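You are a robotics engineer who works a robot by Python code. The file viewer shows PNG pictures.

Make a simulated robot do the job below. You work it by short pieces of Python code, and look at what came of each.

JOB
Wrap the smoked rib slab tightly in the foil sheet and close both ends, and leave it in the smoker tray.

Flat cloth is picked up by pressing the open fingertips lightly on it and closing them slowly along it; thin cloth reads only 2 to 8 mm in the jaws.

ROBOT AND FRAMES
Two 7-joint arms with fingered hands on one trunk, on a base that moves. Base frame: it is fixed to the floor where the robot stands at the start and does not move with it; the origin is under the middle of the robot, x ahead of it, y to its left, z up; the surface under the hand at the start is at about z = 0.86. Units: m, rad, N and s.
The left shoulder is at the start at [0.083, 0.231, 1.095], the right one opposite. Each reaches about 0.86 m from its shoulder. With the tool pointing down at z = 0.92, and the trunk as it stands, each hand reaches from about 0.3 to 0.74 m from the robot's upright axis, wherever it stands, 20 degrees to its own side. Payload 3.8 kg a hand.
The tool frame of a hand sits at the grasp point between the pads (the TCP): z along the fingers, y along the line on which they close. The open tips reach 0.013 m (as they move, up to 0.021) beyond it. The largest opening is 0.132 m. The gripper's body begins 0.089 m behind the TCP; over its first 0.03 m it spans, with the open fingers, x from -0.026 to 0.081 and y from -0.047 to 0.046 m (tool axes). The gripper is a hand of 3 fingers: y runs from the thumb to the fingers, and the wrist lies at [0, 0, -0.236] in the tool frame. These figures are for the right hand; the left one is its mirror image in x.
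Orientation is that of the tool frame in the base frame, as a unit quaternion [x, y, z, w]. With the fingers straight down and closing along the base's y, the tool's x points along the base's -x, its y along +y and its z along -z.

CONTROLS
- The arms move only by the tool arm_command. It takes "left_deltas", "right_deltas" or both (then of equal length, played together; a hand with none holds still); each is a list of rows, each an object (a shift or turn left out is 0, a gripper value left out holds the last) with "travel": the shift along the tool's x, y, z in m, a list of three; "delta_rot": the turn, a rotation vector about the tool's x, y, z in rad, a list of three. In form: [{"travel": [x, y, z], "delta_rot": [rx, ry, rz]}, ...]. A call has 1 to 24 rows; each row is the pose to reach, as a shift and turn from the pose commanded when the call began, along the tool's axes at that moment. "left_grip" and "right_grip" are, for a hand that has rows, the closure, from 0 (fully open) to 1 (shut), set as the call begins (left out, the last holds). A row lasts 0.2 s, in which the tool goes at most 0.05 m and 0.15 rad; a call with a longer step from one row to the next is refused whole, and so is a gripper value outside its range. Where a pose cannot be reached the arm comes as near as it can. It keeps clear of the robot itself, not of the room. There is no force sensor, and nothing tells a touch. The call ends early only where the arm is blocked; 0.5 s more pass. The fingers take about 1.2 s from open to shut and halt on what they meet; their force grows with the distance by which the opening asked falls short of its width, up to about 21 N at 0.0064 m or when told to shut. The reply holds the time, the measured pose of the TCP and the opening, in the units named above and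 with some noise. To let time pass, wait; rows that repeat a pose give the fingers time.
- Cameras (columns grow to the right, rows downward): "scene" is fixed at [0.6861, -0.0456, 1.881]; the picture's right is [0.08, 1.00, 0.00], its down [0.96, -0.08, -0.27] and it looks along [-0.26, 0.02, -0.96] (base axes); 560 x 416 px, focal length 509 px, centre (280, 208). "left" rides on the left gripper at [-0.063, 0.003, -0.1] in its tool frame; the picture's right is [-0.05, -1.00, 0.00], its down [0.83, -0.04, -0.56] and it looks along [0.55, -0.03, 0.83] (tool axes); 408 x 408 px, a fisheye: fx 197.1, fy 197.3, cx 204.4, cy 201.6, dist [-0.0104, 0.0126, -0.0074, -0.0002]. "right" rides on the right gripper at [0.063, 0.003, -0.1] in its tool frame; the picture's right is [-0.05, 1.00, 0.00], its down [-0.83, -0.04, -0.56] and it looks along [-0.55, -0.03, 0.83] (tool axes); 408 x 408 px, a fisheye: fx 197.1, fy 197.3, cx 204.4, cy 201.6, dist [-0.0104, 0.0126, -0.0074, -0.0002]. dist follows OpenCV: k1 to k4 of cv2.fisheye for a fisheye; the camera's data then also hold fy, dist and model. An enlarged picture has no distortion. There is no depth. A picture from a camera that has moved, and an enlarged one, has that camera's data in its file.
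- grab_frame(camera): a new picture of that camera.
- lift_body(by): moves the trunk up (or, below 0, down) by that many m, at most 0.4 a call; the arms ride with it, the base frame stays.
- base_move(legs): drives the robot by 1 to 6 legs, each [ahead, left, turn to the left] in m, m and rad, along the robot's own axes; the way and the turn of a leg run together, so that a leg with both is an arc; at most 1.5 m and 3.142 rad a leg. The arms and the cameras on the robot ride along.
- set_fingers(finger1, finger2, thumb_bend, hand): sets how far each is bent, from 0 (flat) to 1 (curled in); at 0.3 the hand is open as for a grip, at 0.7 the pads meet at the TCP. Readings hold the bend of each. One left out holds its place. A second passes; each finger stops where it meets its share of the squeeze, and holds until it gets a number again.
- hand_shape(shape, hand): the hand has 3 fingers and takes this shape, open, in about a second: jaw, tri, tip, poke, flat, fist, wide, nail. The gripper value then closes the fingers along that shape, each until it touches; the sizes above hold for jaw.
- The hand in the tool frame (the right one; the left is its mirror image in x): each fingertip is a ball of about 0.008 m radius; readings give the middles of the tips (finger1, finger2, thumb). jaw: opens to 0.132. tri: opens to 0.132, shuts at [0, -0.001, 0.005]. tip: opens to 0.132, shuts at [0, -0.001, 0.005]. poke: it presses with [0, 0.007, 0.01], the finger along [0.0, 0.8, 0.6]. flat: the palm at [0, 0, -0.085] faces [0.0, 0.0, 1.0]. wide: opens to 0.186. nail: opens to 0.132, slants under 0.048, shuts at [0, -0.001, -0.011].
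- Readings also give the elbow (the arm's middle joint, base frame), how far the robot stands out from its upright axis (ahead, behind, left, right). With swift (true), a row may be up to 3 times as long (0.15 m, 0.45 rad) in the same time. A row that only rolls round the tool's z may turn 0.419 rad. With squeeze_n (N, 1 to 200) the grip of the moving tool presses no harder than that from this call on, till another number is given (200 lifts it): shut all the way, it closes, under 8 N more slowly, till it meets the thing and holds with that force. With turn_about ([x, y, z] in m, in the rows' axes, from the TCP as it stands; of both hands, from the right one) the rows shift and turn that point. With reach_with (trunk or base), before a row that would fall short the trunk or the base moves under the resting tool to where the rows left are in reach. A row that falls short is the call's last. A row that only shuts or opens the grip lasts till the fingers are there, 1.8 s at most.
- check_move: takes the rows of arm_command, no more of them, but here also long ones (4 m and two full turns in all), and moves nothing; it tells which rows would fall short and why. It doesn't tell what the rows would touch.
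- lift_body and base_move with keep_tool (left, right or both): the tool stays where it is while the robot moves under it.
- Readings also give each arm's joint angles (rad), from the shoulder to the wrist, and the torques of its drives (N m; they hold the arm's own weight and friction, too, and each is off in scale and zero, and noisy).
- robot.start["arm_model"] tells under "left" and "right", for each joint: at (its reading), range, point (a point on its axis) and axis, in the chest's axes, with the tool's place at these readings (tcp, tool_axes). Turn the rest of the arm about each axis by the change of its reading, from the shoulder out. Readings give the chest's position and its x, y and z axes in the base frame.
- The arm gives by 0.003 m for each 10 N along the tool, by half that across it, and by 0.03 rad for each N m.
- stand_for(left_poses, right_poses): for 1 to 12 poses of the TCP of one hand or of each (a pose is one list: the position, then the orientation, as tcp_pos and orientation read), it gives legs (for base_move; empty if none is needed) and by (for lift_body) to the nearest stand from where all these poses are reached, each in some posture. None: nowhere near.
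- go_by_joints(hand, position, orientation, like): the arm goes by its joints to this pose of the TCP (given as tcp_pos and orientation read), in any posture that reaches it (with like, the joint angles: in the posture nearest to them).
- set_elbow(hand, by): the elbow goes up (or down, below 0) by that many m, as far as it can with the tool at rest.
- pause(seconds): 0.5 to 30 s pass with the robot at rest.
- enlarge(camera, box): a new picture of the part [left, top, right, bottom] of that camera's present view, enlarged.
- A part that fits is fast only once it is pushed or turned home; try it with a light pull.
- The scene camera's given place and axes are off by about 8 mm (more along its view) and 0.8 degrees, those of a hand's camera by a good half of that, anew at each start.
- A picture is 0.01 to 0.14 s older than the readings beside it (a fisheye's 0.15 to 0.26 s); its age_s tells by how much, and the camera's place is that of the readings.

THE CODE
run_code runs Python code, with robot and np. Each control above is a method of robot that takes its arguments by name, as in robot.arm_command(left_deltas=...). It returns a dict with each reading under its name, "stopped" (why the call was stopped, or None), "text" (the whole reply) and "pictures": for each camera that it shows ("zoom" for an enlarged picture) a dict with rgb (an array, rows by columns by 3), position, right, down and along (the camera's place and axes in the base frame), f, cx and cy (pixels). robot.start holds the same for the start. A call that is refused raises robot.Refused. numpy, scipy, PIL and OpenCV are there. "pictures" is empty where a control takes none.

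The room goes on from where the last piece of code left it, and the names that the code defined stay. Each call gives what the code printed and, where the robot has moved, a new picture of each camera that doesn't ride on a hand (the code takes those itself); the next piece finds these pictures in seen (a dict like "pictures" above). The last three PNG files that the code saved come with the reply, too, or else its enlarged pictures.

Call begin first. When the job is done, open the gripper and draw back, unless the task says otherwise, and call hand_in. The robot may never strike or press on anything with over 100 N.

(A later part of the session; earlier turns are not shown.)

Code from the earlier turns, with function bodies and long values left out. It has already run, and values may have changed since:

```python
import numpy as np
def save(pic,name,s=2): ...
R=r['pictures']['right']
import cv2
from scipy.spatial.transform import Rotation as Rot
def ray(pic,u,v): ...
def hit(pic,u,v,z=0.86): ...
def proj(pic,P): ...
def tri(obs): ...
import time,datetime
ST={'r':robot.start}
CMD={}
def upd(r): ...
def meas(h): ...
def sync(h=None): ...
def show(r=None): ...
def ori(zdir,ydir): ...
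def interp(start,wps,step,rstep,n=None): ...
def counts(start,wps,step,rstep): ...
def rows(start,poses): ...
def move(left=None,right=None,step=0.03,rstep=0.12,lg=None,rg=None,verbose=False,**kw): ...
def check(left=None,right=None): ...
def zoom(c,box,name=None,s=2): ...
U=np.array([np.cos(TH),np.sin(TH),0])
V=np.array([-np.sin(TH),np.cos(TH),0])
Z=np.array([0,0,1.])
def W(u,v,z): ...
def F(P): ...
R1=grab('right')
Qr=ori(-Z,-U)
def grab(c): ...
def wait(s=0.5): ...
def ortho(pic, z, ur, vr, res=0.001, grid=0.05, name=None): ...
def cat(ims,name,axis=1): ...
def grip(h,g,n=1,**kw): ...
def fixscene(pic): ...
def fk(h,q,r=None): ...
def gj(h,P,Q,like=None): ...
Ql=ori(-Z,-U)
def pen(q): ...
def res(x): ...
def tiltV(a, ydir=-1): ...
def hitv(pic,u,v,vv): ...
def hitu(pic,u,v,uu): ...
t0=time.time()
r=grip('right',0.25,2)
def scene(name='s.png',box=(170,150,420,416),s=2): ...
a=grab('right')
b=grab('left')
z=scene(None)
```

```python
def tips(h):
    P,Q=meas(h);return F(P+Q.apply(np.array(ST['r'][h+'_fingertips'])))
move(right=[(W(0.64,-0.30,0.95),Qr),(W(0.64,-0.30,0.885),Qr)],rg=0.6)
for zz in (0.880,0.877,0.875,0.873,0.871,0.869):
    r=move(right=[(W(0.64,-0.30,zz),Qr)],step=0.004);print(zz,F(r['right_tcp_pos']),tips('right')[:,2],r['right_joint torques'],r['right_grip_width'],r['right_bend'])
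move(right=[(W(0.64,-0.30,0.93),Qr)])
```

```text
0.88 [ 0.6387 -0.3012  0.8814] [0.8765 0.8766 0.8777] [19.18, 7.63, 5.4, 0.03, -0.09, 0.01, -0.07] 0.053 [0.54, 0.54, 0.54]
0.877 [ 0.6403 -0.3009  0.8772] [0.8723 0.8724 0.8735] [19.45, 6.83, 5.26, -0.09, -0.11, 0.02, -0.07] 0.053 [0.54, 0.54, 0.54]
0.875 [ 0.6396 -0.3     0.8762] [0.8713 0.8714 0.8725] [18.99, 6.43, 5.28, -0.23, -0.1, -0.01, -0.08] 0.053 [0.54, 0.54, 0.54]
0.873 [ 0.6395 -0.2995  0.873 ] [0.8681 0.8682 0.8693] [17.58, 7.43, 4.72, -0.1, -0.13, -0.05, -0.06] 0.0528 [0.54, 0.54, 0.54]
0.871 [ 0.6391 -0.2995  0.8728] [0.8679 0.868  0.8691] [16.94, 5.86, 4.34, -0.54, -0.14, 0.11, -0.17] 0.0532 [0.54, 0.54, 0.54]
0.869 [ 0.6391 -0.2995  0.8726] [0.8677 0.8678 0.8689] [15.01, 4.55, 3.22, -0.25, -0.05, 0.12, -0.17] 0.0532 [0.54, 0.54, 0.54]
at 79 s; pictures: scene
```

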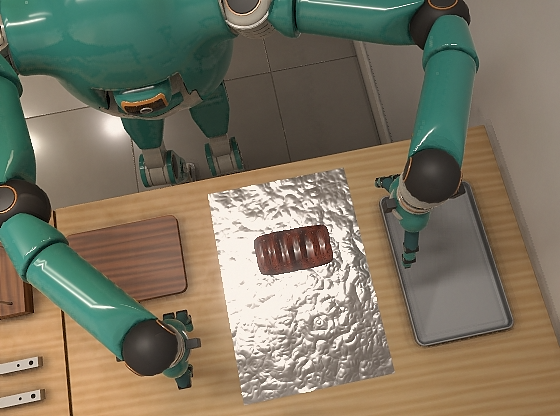

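```python
def yaw(a): # tool down, closing direction y at angle a (deg) from U toward V
    a=np.radians(a);return ori(-Z,U*np.cos(a)+V*np.sin(a))
print(check(left=[(W(0.40,0.0,1.0),yaw(135)),(W(0.345,-0.07,0.95),yaw(90)),(W(0.345,-0.07,0.872),yaw(90))]))
move(right=[(W(0.50,-0.33,0.98),Qr),(W(0.42,-0.31,0.935),tiltV(45))],rg=0.0);show()
move(left=[(W(0.40,0.0,1.0),yaw(135)),(W(0.347,-0.07,0.95),yaw(90)),(W(0.347,-0.07,0.885),yaw(90))],lg=0.0);show()
print(tips('left'),ST['r']['left_joint angles'])
a=grab('right');b=grab('left');save(a,'a.png');save(b,'b.png')
```

```text
every row is in reach
left fingertips at the last pose, as now bent (base frame): [[0.354, 0.043, 0.867], [0.331, 0.041, 0.867], [0.359, -0.106, 0.868]]
t 81.7 stopped None
left [0.4846 0.1645 1.0009] err [-0.0003  0.0003  0.0009] z [ 0.0028  0.0002 -1.    ] y [-0.9936 -0.113  -0.0028] w 0.1318 elb [0.206, 0.2394, 1.1665]
right [ 0.4506 -0.2623  0.9377] err [-0.0009 -0.0003  0.0027] z [-0.0778  0.7017 -0.7082] y [-0.9937 -0.1123 -0.0021] w 0.1322 elb [0.401, -0.7194, 1.0677]
base [0.0336, -0.2995, 0.108] out [0.58, 0.28, 0.586, 0.523] chest [0.0738, -0.2945, 1.0895]
t 85.5 stopped None
left [ 0.3523 -0.0323  0.8853] err [-0.0003 -0.0008  0.0003] z [-0.0001  0.002  -1.    ] y [-0.1098  0.994   0.002 ] w 0.1318 elb [0.2269, 0.2376, 1.1278]
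right [ 0.4509 -0.2624  0.9381] err [-0.0006 -0.0004  0.0031] z [-0.0796  0.702  -0.7077] y [-0.9935 -0.114  -0.0013] w 0.1322 elb [0.4018, -0.7155, 1.0741]
base [0.0336, -0.2995, 0.108] out [0.502, 0.28, 0.578, 0.523] chest [0.0736, -0.2956, 1.0931]
[[ 0.3585  0.0033  0.8809]
 [ 0.3347  0.0028  0.8804]
 [ 0.3459 -0.1457  0.8813]] [1.539, 1.52, -0.956, 2.466, -1.45, 1.541, -0.232]
at 85 s; pictures: scene, a.png, b.png
```

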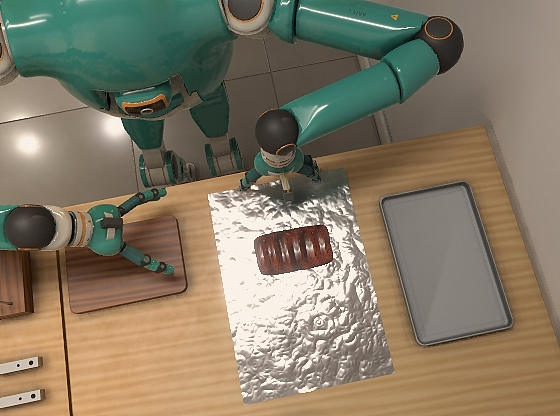

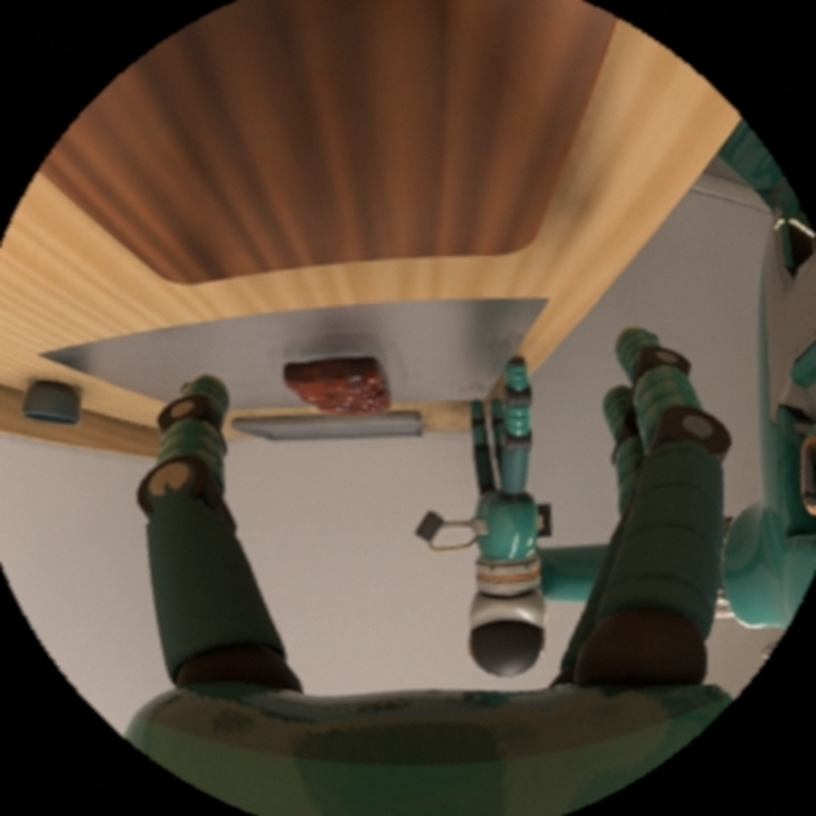

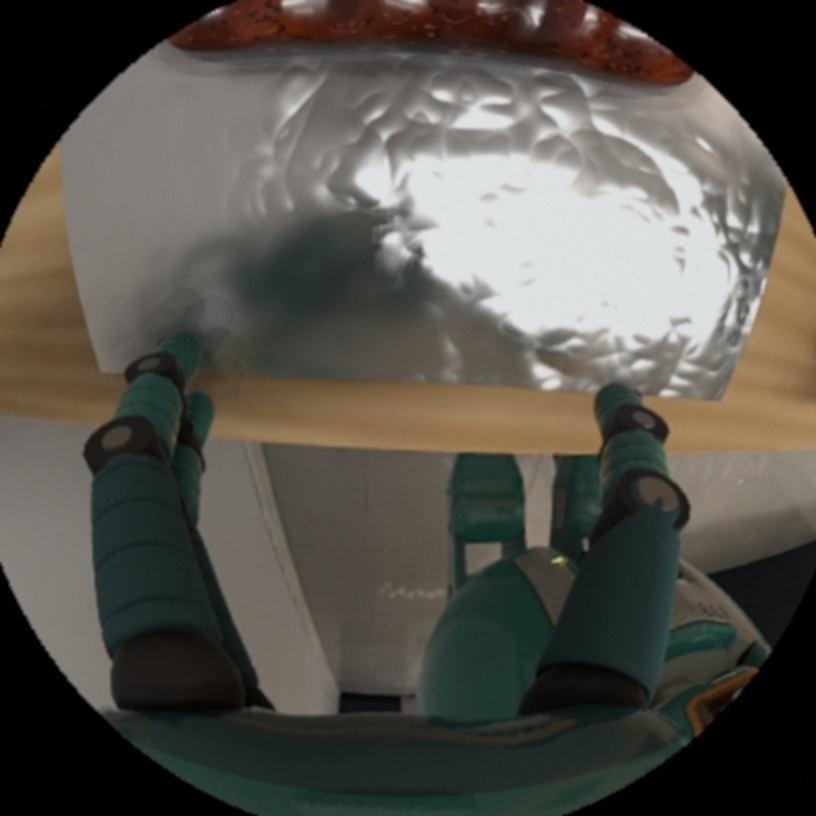

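```python
def campose(c):
    return grab(c)
def look(c,target,half=0.12,size=(700,460),pic=None,hi=True):
    # upright pinhole view at target (F coords) from hand camera c; half = half width in m at the target
    pic=pic or grab(c);T=W(*target);o=np.array(pic['position']);al=T-o;d=np.linalg.norm(al);al/=d
    up=Z if abs(al[2])<0.95 else -U
    rt=np.cross(al,up);rt/=np.linalg.norm(rt);dn=np.cross(al,rt)
    f=size[0]/2/(half/d)
    xx,yy=np.meshgrid(np.arange(size[0])+0.5-size[0]/2,np.arange(size[1])+0.5-size[1]/2)
    P=o+al+xx.reshape(-1,1)/f*rt+yy.reshape(-1,1)/f*dn
    q=proj(pic,P).astype(np.float32)-0.5
    im=cv2.remap(pic['rgb'],q[:,0].reshape(xx.shape),q[:,1].reshape(xx.shape),cv2.INTER_CUBIC)
    if hi:
        box=[max(0,q[:,0].min()),max(0,q[:,1].min()),min(408,q[:,0].max()),min(408,q[:,1].max())]
        try:
            zp=zoom(c,box);q=proj(zp,P).astype(np.float32)-0.5
            ok=((P-o)@np.array(zp['along'])>0)&(q[:,0]>0)&(q[:,1]>0)&(q[:,0]<zp['rgb'].shape[1]-1)&(q[:,1]<zp['rgb'].shape[0]-1)
            im2=cv2.remap(zp['rgb'],q[:,0].reshape(xx.shape),q[:,1].reshape(xx.shape),cv2.INTER_CUBIC)
            if zp['f']>pic['f']*1.1: im[ok.reshape(xx.shape)]=im2[ok.reshape(xx.shape)]
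        except robot.Refused as e: print(e)
    return dict(rgb=im,position=o,right=rt,down=dn,along=al,f=f,cx=size[0]/2,cy=size[1]/2)
Q=yaw(94)
move(left=[(W(0.341,-0.07,0.878),Q)],step=0.005)
r=move(left=[(W(0.341,-0.07,0.873),Q)],step=0.002);print(tips('left'),r['left_joint torques'])
v0=look('right',(0.42,-0.12,0.87))
r=move(left=[(W(0.361,-0.07,0.873),Q)],step=0.004);print(tips('left'),r['left_joint torques'])
v1=look('right',(0.42,-0.12,0.87))
cat([v0,v1],'a.png');save(grab('left'),'b.png');scene()
```

```text
[[ 0.3467  0.0047  0.869 ]
 [ 0.323   0.0025  0.8685]
 [ 0.3449 -0.1448  0.8696]] [8.86, 6.64, 4.55, -0.26, -0.07, -0.11, 0.01]
[[ 0.3669  0.0046  0.8688]
 [ 0.3432  0.0024  0.8683]
 [ 0.3651 -0.1449  0.8694]] [9.84, 7.08, 4.94, -0.5, -0.09, -0.01, -0.06]
at 88 s; pictures: scene, a.png, b.png, s.png
```

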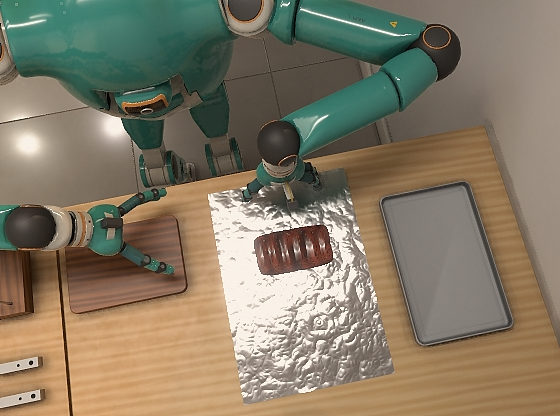

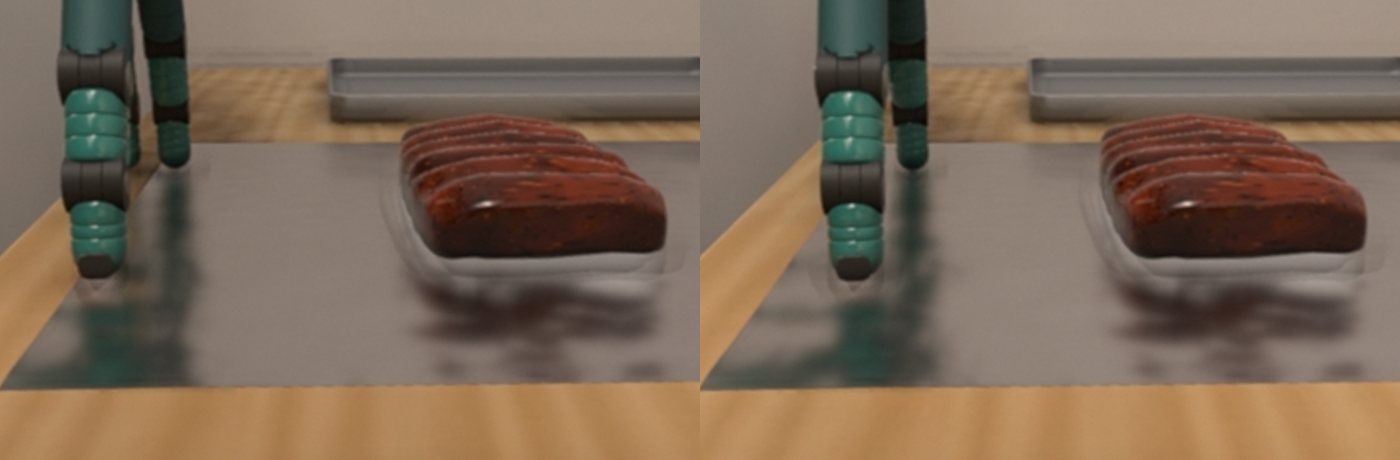

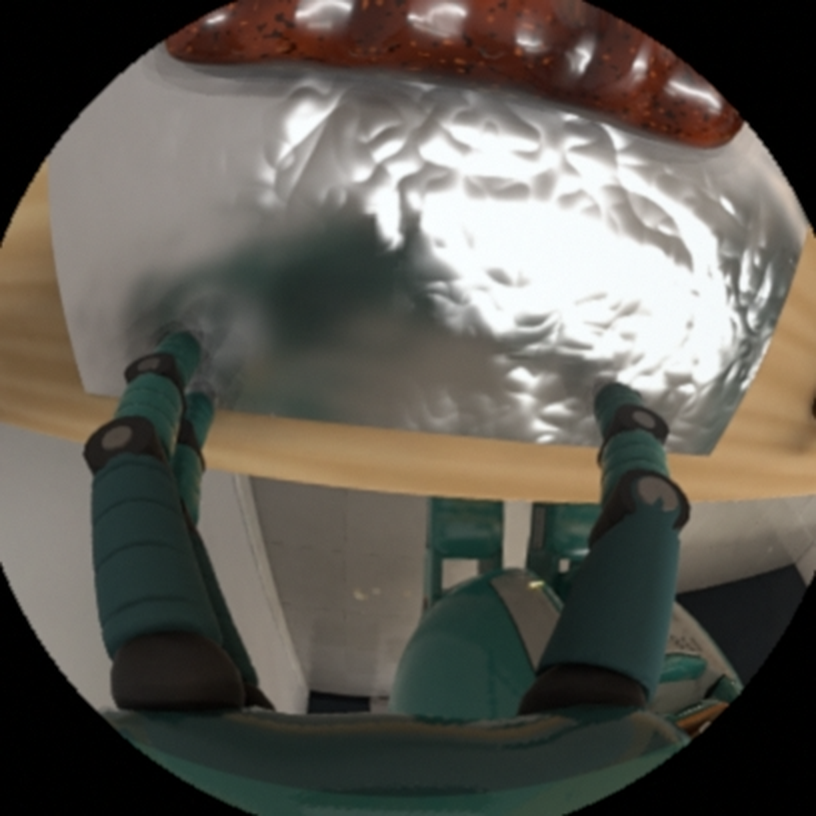

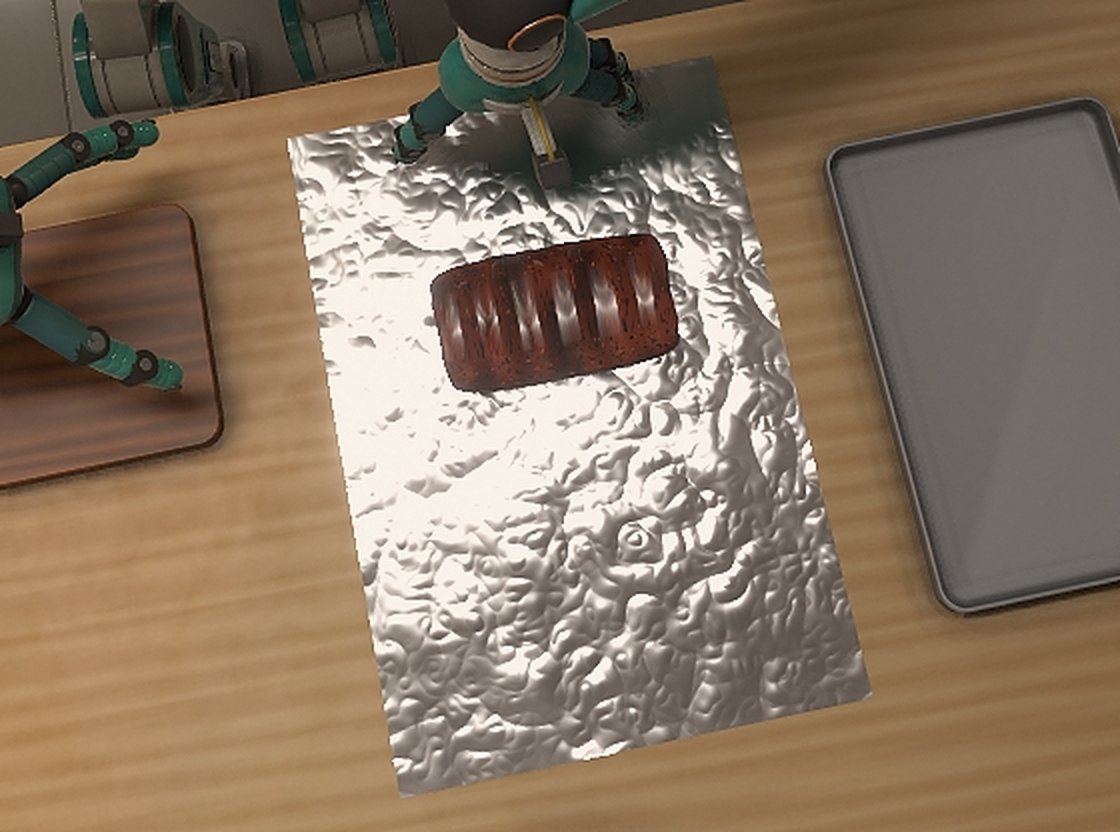

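```python
move(left=[(W(0.361,-0.07,0.879),Q),(W(0.341,-0.07,0.879),Q)],step=0.01)
for zz in (0.873,0.8705):
    r=move(left=[(W(0.341,-0.07,zz),Q)],step=0.002);print(F(r['left_tcp_pos']),tips('left')[:,2],r['left_joint torques'],r['left_bend'])
v0=look('right',(0.42,-0.12,0.87))
r=move(left=[(W(0.361,-0.07,0.8705),Q)],step=0.003);print(tips('left'),r['left_joint torques'])
v1=look('right',(0.42,-0.12,0.87))
cat([v0,v1],'a.png');save(grab('left'),'b.png');scene()
```

```text
[ 0.3403 -0.0723  0.8736] [0.8691 0.8686 0.8697] [8.47, 6.04, 4.53, 0.12, -0.03, -0.15, 0.04] [0.3, 0.3, 0.3]
[ 0.3404 -0.0724  0.8733] [0.8688 0.8683 0.8694] [7.71, 5.86, 3.65, -0.1, -0.24, -0.16, -0.04] [0.3, 0.3, 0.3]
[[ 0.3663  0.0037  0.8671]
 [ 0.3426  0.0015  0.8666]
 [ 0.3642 -0.1459  0.8677]] [8.64, 5.69, 3.43, -0.76, -0.41, -0.01, -0.07]
at 93 s; pictures: scene, a.png, b.png, s.png
```

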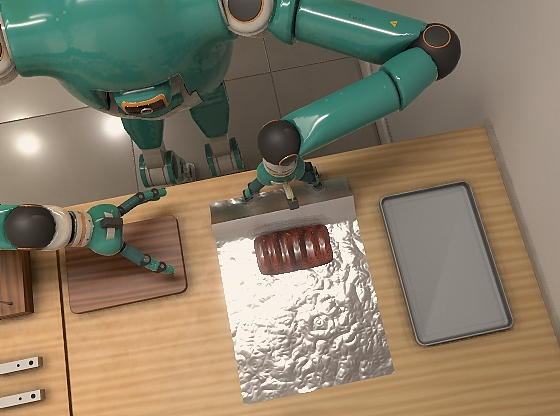

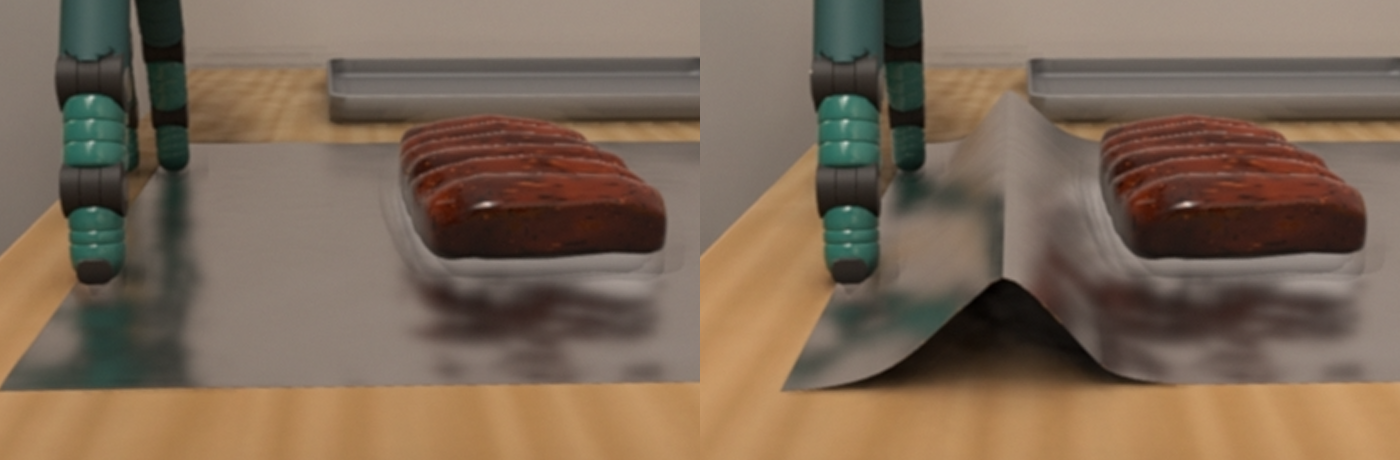

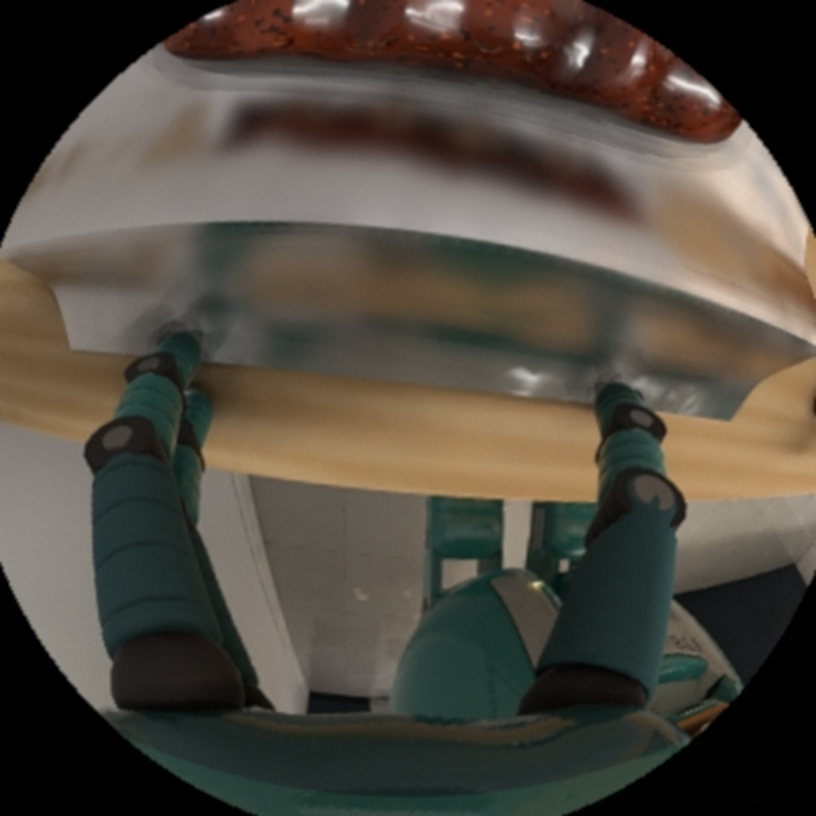

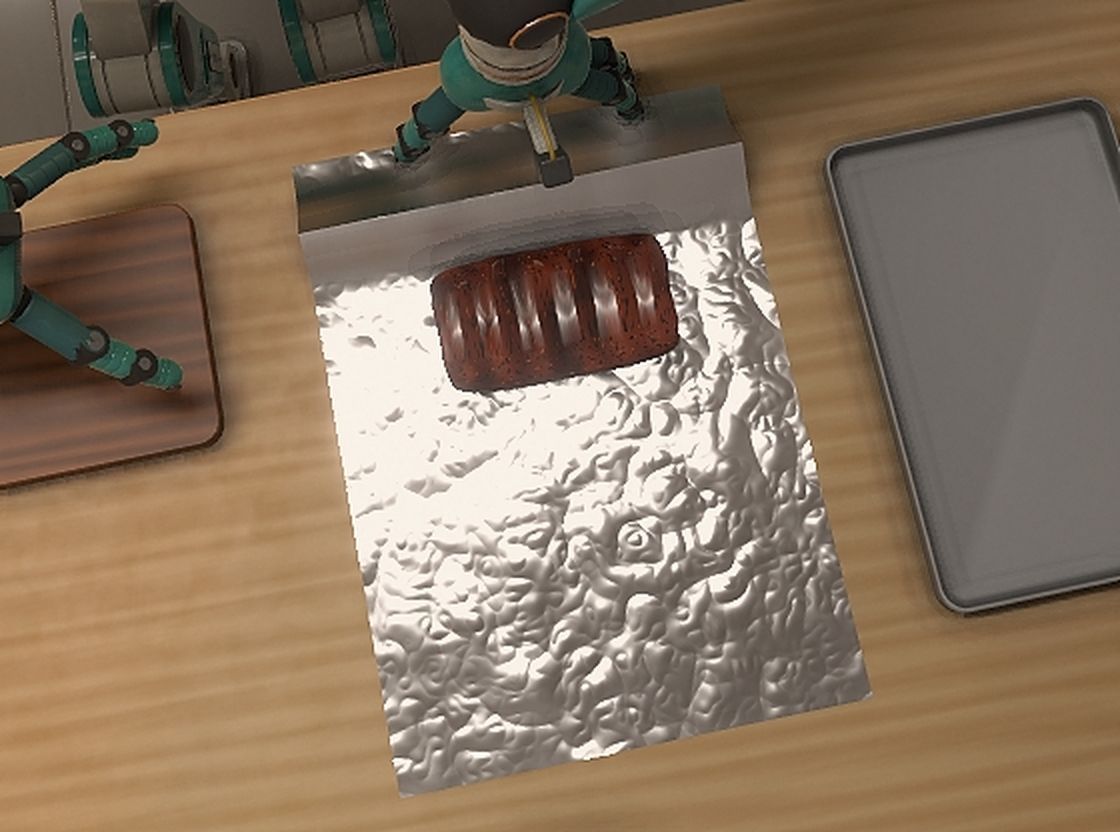

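```python
r=move(left=[(W(0.361,-0.07,0.92),Q)],step=0.01)
v0=look('right',(0.42,-0.15,0.87))
lp=grab('left')
cat([v0],'a.png');save(lp,'b.png')
z=scene(None);ortho(z,0.87,(0.28,0.62),(-0.3,0.15),0.0005,name='c.png')
for px in [(80,388),(305,278),(420,380)]: print(hitv(v1,px[0],px[1],-0.216))
```

```text
[ 0.3517 -0.216   0.8588]
[ 0.4076 -0.216   0.8873]
[ 0.4358 -0.216   0.8603]
at 94 s; pictures: scene, a.png, b.png, c.png
```

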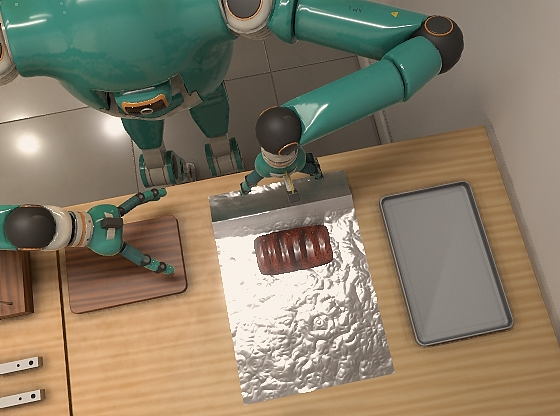

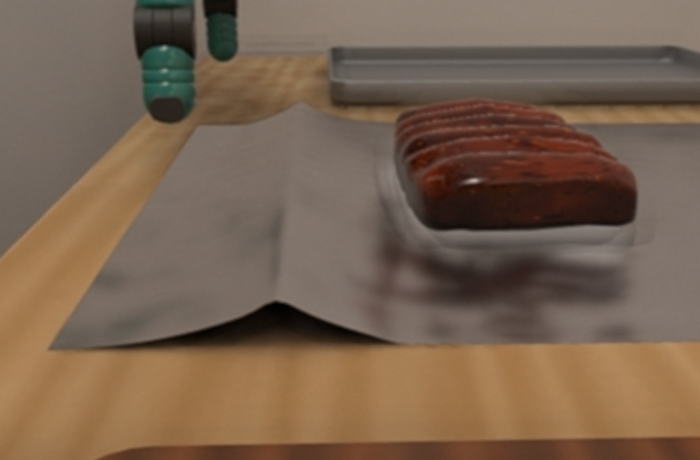

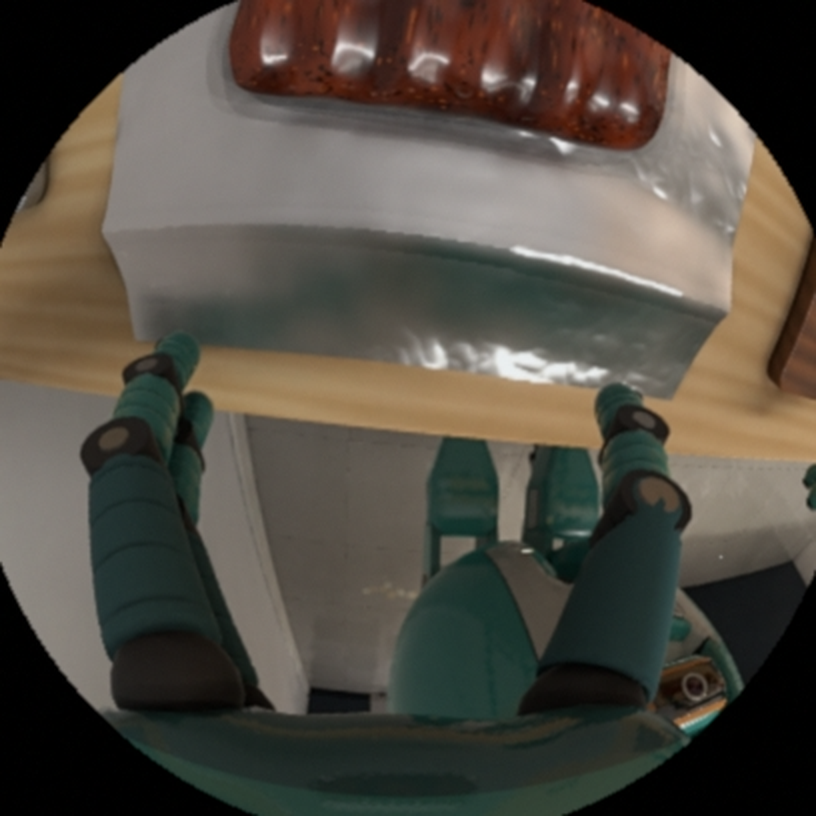

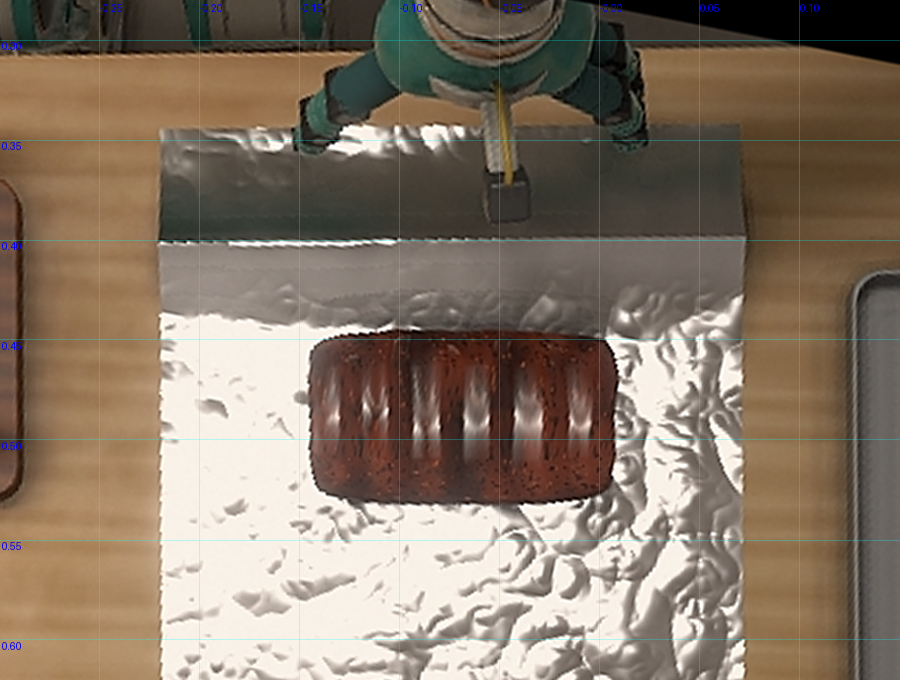

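```python
def at(pt,Q,loc): # pose putting tool point pt at F-location loc
    return (W(*loc)-Q.apply(pt),Q)
THUMB=np.array([0,-0.075,0.004])
def sideQ(tilt,roll=0,head=90): # z tilted from down toward heading head (deg from U to V); y horizontal = heading-90, rolled up by roll
    t=np.radians(tilt);h=np.radians(head);d=U*np.cos(h)+V*np.sin(h);y=U*np.sin(h)-V*np.cos(h)
    Q=ori(-Z*np.cos(t)+d*np.sin(t),y)
    best=max((Q*Rot.from_rotvec([0,0,s*np.radians(roll)]) for s in (1,-1)),key=lambda q:q.apply([0,1,0])[2]*np.sign(roll or 1))
    return best
Qs=sideQ(60,15)
print(F(Qs.as_matrix().T))
wp=[(W(0.48,-0.36,1.0),yaw(180)),(W(0.48,-0.36,1.0),yaw(-90)),(W(0.48,-0.36,1.0),yaw(0)),at(THUMB,Qs,(0.405,-0.27,0.95)),at(THUMB,Qs,(0.405,-0.24,0.872))]
print(check(right=wp+[at(THUMB,Qs,(0.405,-0.19,0.872)),at(THUMB,Qs,(0.42,-0.15,0.93))]))
```

```text
[[-0.2588  0.483   0.8365]
 [ 0.9659  0.1294  0.2241]
 [ 0.      0.866  -0.5   ]]
right hand would fall short: row 3, 4 (row 3: joint 1, 7 at its end (1 is at the shoulder); short by 0.002 m and 1.309 rad; another posture of the arm reaches the last pose; with reach_with the robot looks for a place from which the rows are in reach)
right fingertips at the last pose, as now bent (base frame): [[0.57, -0.062, 0.974], [0.578, -0.073, 0.954], [0.433, -0.103, 0.931]]
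at 94 s; pictures: scene
```

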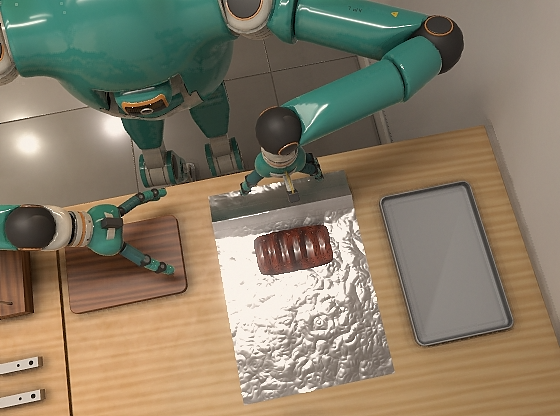

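```python
move(right=[(W(0.48,-0.36,1.0),yaw(180))]);move(right=[(W(0.48,-0.36,1.0),yaw(-90))]);print(ST['r']['right_joint angles'])
print(check(right=wp[2:]+[at(THUMB,Qs,(0.405,-0.19,0.872)),at(THUMB,Qs,(0.42,-0.15,0.93))]))
```

```text
[2.094, 0.873, -1.147, 1.71, -1.333, 1.768, -0.236]
every row is in reach
right fingertips at the last pose, as now bent (base frame): [[0.57, -0.062, 0.974], [0.578, -0.073, 0.954], [0.433, -0.103, 0.931]]
at 99 s; pictures: scene
```

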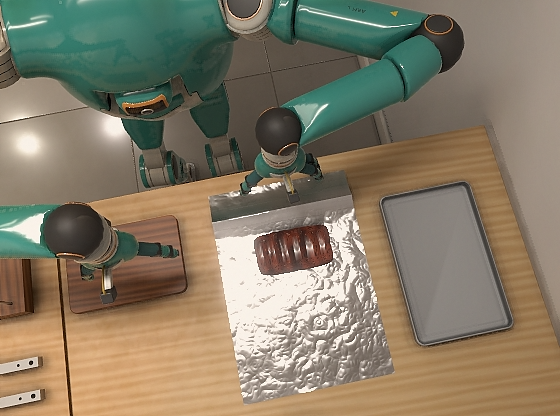

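```python
X,e=tri([(R1,19,185),(R,11,232)]);print(F(X),e)
move(right=[(W(0.48,-0.33,1.0),yaw(0)),at(THUMB,Qs,(0.405,-0.25,0.95))]);show()
r=ST['r'];print(r['right_joint angles']);print(F(fk('right',r['right_joint angles'])[2]))
save(grab('right'),'a.png')
```

```text
[ 0.4449 -0.5717  1.0313] [0.0026, 0.0026]
STOPPED stopped in row 23 (right hand): the arm was blocked; the commanded pose is now the measured one
t 104.3 stopped stopped in row 23 (right hand): the arm was blocked; the commanded pose is now the measured one
left [ 0.3646 -0.0308  0.9219] err [-0.0019 -0.0008  0.0019] z [-0.0002  0.002  -1.    ] y [-0.1793  0.9838  0.002 ] w 0.1315 elb [0.2316, 0.2349, 1.1353]
right [ 0.503  -0.1987  0.9807] err [0. 0. 0.] z [-0.0654  0.808  -0.5855] y [0.9479 0.2336 0.2166] w 0.1322 elb [0.428, -0.6613, 1.0333]
base [0.0335, -0.2995, 0.108] out [0.559, 0.28, 0.573, 0.474] chest [0.07, -0.2951, 1.0951]
[1.517, 0.937, -0.801, 1.925, -1.395, 0.969, -2.192]
[[ 0.0548 -0.475   1.0869]
 [ 0.0807 -0.5383  1.0953]
 [ 0.1566 -0.5948  1.0751]
 [ 0.3521 -0.7045  1.0351]
 [ 0.4095 -0.6269  1.0598]
 [ 0.4722 -0.444   1.1195]
 [ 0.4735 -0.3995  1.0873]]
at 104 s; pictures: scene, a.png
```

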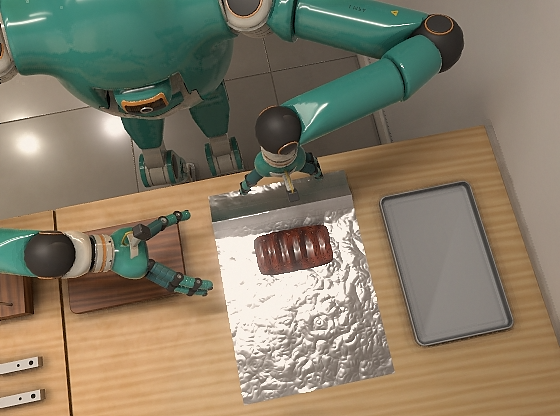

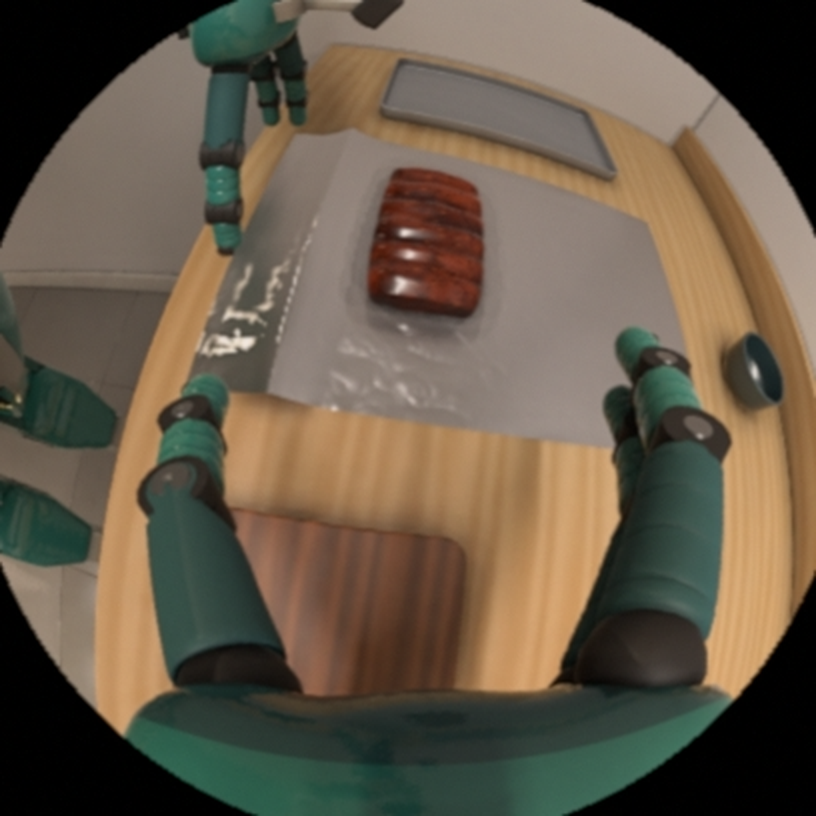

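```python
print(ST['r']['text'])
P,Qc=CMD['right']
move(right=[(P+0.05*Z,Qc),(W(0.47,-0.30,1.06),yaw(0))],step=0.02,rstep=0.08);show()
move(right=[(W(0.46,-0.39,1.0),yaw(-90))]);show()
a=grab('right');save(a,'a.png')
zoom('scene',[0,200,120,416],'b.png',1)
```

```text
t: 104.3
left_tcp_pos: [0.3646, -0.0308, 0.9219]
left_orientation: [-0.09, 0.996, 0.001, 0.0]
left_grip_width: 0.1315
left_shape: jaw
left_bend: [0.3, 0.3, 0.3]
left_fingertips: [[-0.0119, 0.0741, 0.0045], [0.0119, 0.0736, 0.005], [0.0007, -0.0749, 0.0039]]
left_joint angles: [1.592, 1.504, -0.897, 2.393, -1.358, 1.616, -0.195]
left_joint torques: [10.22, 5.85, 5.14, -0.82, 0.02, -0.01, -0.01]
left_elbow: [0.2316, 0.2349, 1.1353]
right_tcp_pos: [0.503, -0.1987, 0.9807]
right_orientation: [0.51, 0.73, 0.351, -0.29]
right_grip_width: 0.1322
right_shape: jaw
right_bend: [0.3, 0.3, 0.29]
right_fingertips: [[0.0119, 0.0752, 0.0046], [-0.0126, 0.0746, 0.0052], [0.0001, -0.0755, 0.0038]]
right_joint angles: [1.517, 0.937, -0.801, 1.925, -1.395, 0.969, -2.192]
right_joint torques: [11.62, 3.19, 7.51, 0.35, 0.06, -0.45, -0.04]
right_elbow: [0.428, -0.6613, 1.0333]
right joints allow a turn about the tool's z of: [6.283, -0.698]
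trunk travel left (down, up): [-0.396, 0.086]
robot x, y, heading: [0.0335, -0.2995, 0.108]
stands out: [0.559, 0.28, 0.573, 0.474]
chest position: [0.07, -0.2951, 1.0951]
chest axes: [[0.9056, 0.0966, -0.4129], [-0.1062, 0.9943, -0.0004], [0.4106, 0.0442, 0.9108]]
stopped in row 23 (right hand): the arm was blocked; the commanded pose is now the measured one
t 108.1 stopped None
left [ 0.366  -0.0298  0.921 ] err [-0.0005  0.0002  0.001 ] z [-0.0002  0.002  -1.    ] y [-0.1793  0.9838  0.002 ] w 0.1315 elb [0.2314, 0.2347, 1.1392]
right [ 0.5013 -0.2464  1.0578] err [ 0.0012  0.0002 -0.0022] z [-0.0053 -0.006  -1.    ] y [ 0.9939  0.1101 -0.006 ] w 0.1322 elb [0.4501, -0.5265, 1.2117]
base [0.0336, -0.2995, 0.108] out [0.55, 0.28, 0.573, 0.336] chest [0.0714, -0.294, 1.0984]
t 111.3 stopped None
left [ 0.366  -0.0298  0.921 ] err [-0.0005  0.0002  0.001 ] z [-0.0002  0.002  -1.    ] y [-0.1812  0.9834  0.002 ] w 0.1315 elb [0.2265, 0.2339, 1.1413]
right [ 0.5024 -0.3387  1.0002] err [ 0.0024 -0.0015  0.0002] z [-0.006  -0.0003 -1.    ] y [ 0.1058 -0.9944 -0.0003] w 0.1322 elb [0.435, -0.6276, 1.1986]
base [0.0336, -0.2995, 0.108] out [0.545, 0.28, 0.573, 0.428] chest [0.0714, -0.2941, 1.0984]
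at 111 s; pictures: scene, a.png, b.png
```

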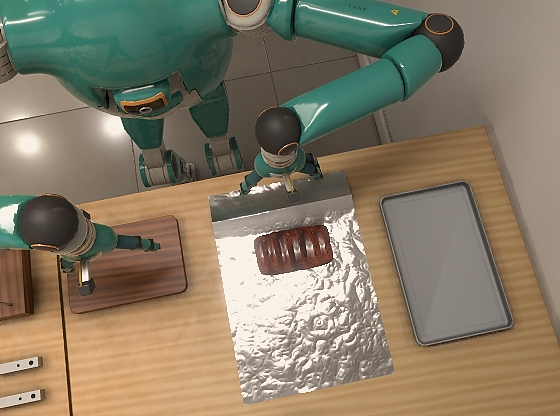

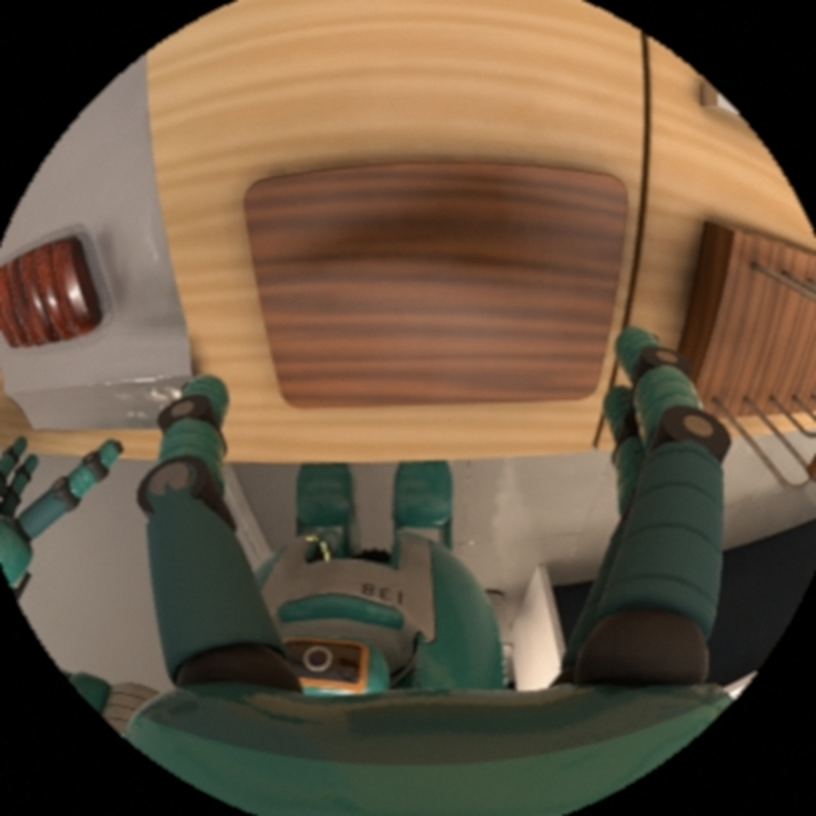

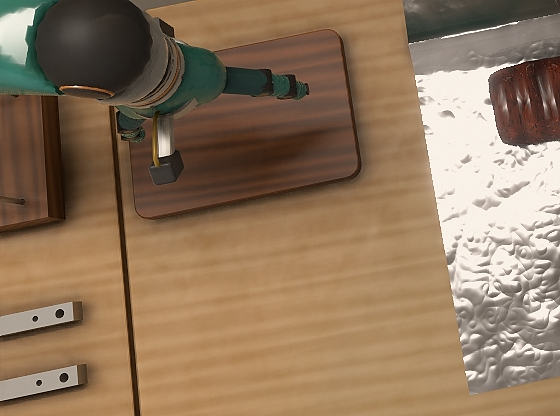

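```python
move(right=[(W(0.46,-0.37,1.06),yaw(180))]);move(right=[(np.array([0.4864,-0.319,1.0609]),Rot.from_quat([-0.06,0.998,0,-0.001]))])
a=grab('right')
v0=look('right',(0.45,-0.66,0.95),0.16,pic=R1,hi=False);v1=look('right',(0.45,-0.66,0.95),0.16,pic=a,hi=False)
cat([v0,v1],'a.png')
move(right=[(W(0.46,-0.30,1.0),yaw(180))]);move(right=[(W(0.46,-0.30,1.0),yaw(-90)),(W(0.46,-0.30,1.0),yaw(0))])
v2=look('right',(0.45,-0.66,0.95),0.2);save(v2,'b.png',1)
```

```text
at 127 s; pictures: scene, a.png, b.png
```

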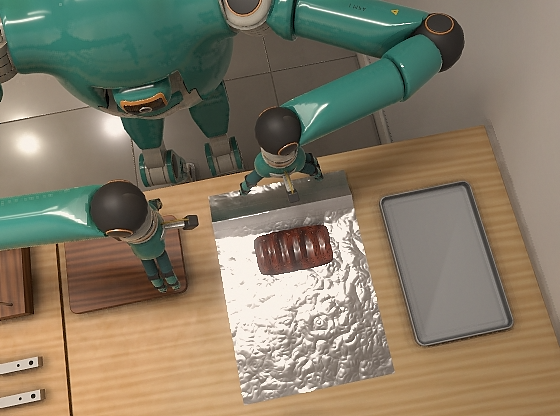

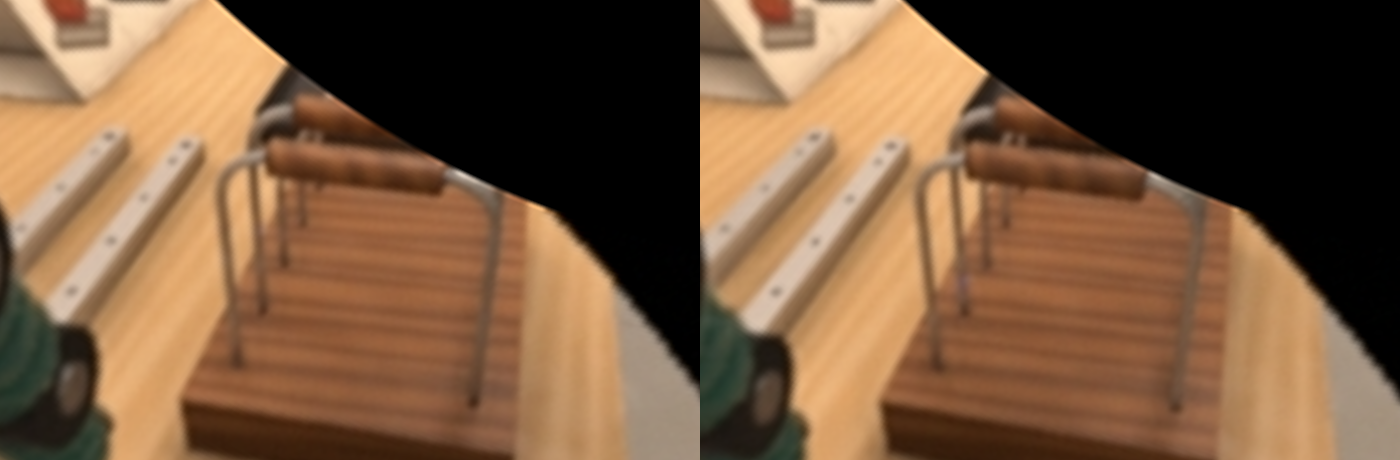

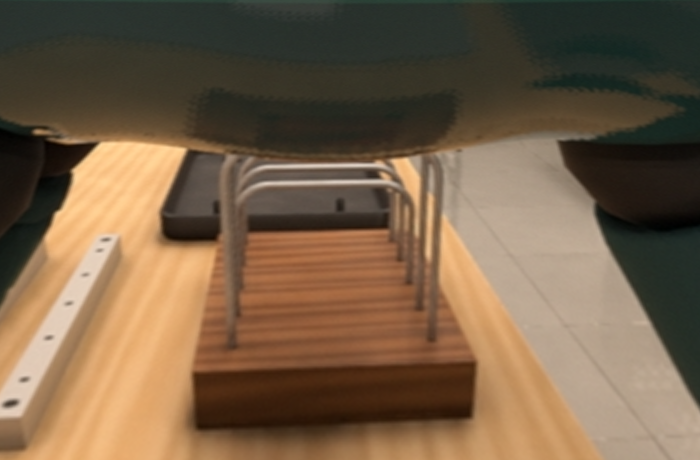

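```python
def clearance(r=None):
    r=r or ST['r'];out={}
    for h in ('left','right'):
        P,A,pts=fk(h,r[h+'_joint angles'],r);pts=F(pts)
        S=np.vstack([np.linspace(pts[1],pts[3],8),np.linspace(pts[3],pts[5],10),np.linspace(pts[5],pts[6],3)])
        rad=np.r_[np.full(8,0.065),np.linspace(0.065,0.05,10),np.full(3,0.05)]
        if h=='left': out[h]=float((0.392-S[:,1]-rad).min())
        else:
            lo=np.array([0.38,-0.85,0.86]);hi=np.array([0.51,-0.58,1.02])
            out[h]=float((np.linalg.norm(np.maximum(0,np.maximum(lo-S,S-hi)),axis=1)-rad).min())
    return out
def move(left=None,right=None,step=0.03,rstep=0.12,lg=None,rg=None,guard=0.02,**kw):
    Wp={h:w for h,w in (('left',left),('right',right)) if w is not None}
    n=np.max([counts(CMD[h],w,step,rstep) for h,w in Wp.items()],axis=0).tolist()
    T={h:interp(CMD[h],w,step,rstep,n) for h,w in Wp.items()}
    N=sum(n);i=0
    while i<N:
        c0=clearance();c=min(c0[h] for h in Wp)
        # rows per call: total wrist travel stays under the present clearance
        k=0;d=0;prev=dict(CMD)
        while k<24 and i+k<N:
            d+=max(np.linalg.norm((T[h][i+k][0]-T[h][i+k][1].apply([0,0,0.236]))-(prev[h][0]-prev[h][1].apply([0,0,0.236])))/max(c0[h],0.02)+0.3*(prev[h][1].inv()*T[h][i+k][1]).magnitude() for h in Wp)
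            if d>1.0 and k>0: break
            for h in Wp: prev[h]=T[h][i+k]
            k+=1
        a=dict(kw)
        for h in Wp:
            a[h+'_deltas']=rows(CMD[h],T[h][i:i+k])
            g=lg if h=='left' else rg
            if g is not None: a[h+'_grip']=float(g)
        r=upd(robot.arm_command(**a))
        if r['stopped']:
            print('STOPPED',r['stopped'])
            for h in Wp: sync(h)
            raise RuntimeError('stopped')
        for h in Wp: CMD[h]=T[h][i+k-1]
        i+=k
        c1=clearance()
        for h in Wp:
            if c1[h]<guard and c1[h]<c0[h]-0.001: raise RuntimeError('guard %s'%c1)
    return r
print(clearance())
move(left=[(W(0.42,-0.05,1.0),yaw(135)),(W(0.46,-0.10,0.96),tiltV(-25))]);show();print(clearance())
ims=[]
for sh in ('poke','flat','jaw'):
    r=upd(robot.hand_shape(shape=sh,hand='right'));print(sh,r['right_fingertips'],r['right_bend'])
    ims.append(look('left',(0.46,-0.30,1.04),0.11,size=(460,460)))
cat(ims,'a.png')
ims=[]
for f,t in ((0,0.7),(0,1.0),(1.0,0.0)):
    r=upd(robot.set_fingers(finger1=f,finger2=f,thumb_bend=t,hand='right'));print(f,t,r['right_fingertips'],r['right_bend'])
    ims.append(look('left',(0.46,-0.30,1.04),0.13,size=(460,460)))
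cat(ims,'b.png')
```

```text
{'left': 0.11942947058490322, 'right': 0.08323462924396866}
t 131.3 stopped None
left [ 0.4678 -0.0485  0.9606] err [-0.0004  0.0004  0.0006] z [ 0.0452 -0.4166 -0.908 ] y [-0.9932 -0.1162  0.0039] w 0.1315 elb [0.2281, 0.2325, 1.1375]
right [ 0.4905 -0.2488  0.9992] err [ 0.0004 -0.0011 -0.0008] z [-0.0027 -0.003  -1.    ] y [ 0.9936  0.1129 -0.003 ] w 0.1322 elb [0.458, -0.5378, 1.1765]
base [0.0336, -0.2995, 0.108] out [0.541, 0.28, 0.579, 0.343] chest [0.0706, -0.2959, 1.1002]
{'left': 0.11779085755797347, 'right': 0.08330951557222063}
poke [[0.0113, 0.0154, -0.0192], [-0.0118, 0.0146, -0.0196], [0.0005, 0.0269, -0.0139]] [0.73, 0.73, 1.0]
flat [[0.0123, 0.0118, 0.0147], [-0.0122, 0.0119, 0.0146], [-0.0004, 0.0197, 0.003]] [0.63, 0.63, 0.16]
jaw [[0.0106, 0.0689, 0.0069], [-0.0118, 0.0684, 0.0072], [-0.0001, -0.0709, 0.0062]] [0.33, 0.33, 0.31]
0 0.7 [[0.0122, 0.1043, -0.0129], [-0.0118, 0.1032, -0.013], [-0.0002, -0.0265, 0.0127]] [0.0, 0.01, 0.3]
0 1.0 [[0.0122, 0.1043, -0.0129], [-0.0118, 0.1032, -0.013], [-0.0002, 0.0098, 0.0014]] [0.0, 0.01, 0.97]
1.0 0.0 [[0.0118, 0.0551, 0.0115], [-0.0118, 0.0517, 0.0122], [-0.0006, -0.0443, 0.0102]] [0.41, 0.42, 0.38]
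at 139 s; pictures: scene, a.png, b.png
```

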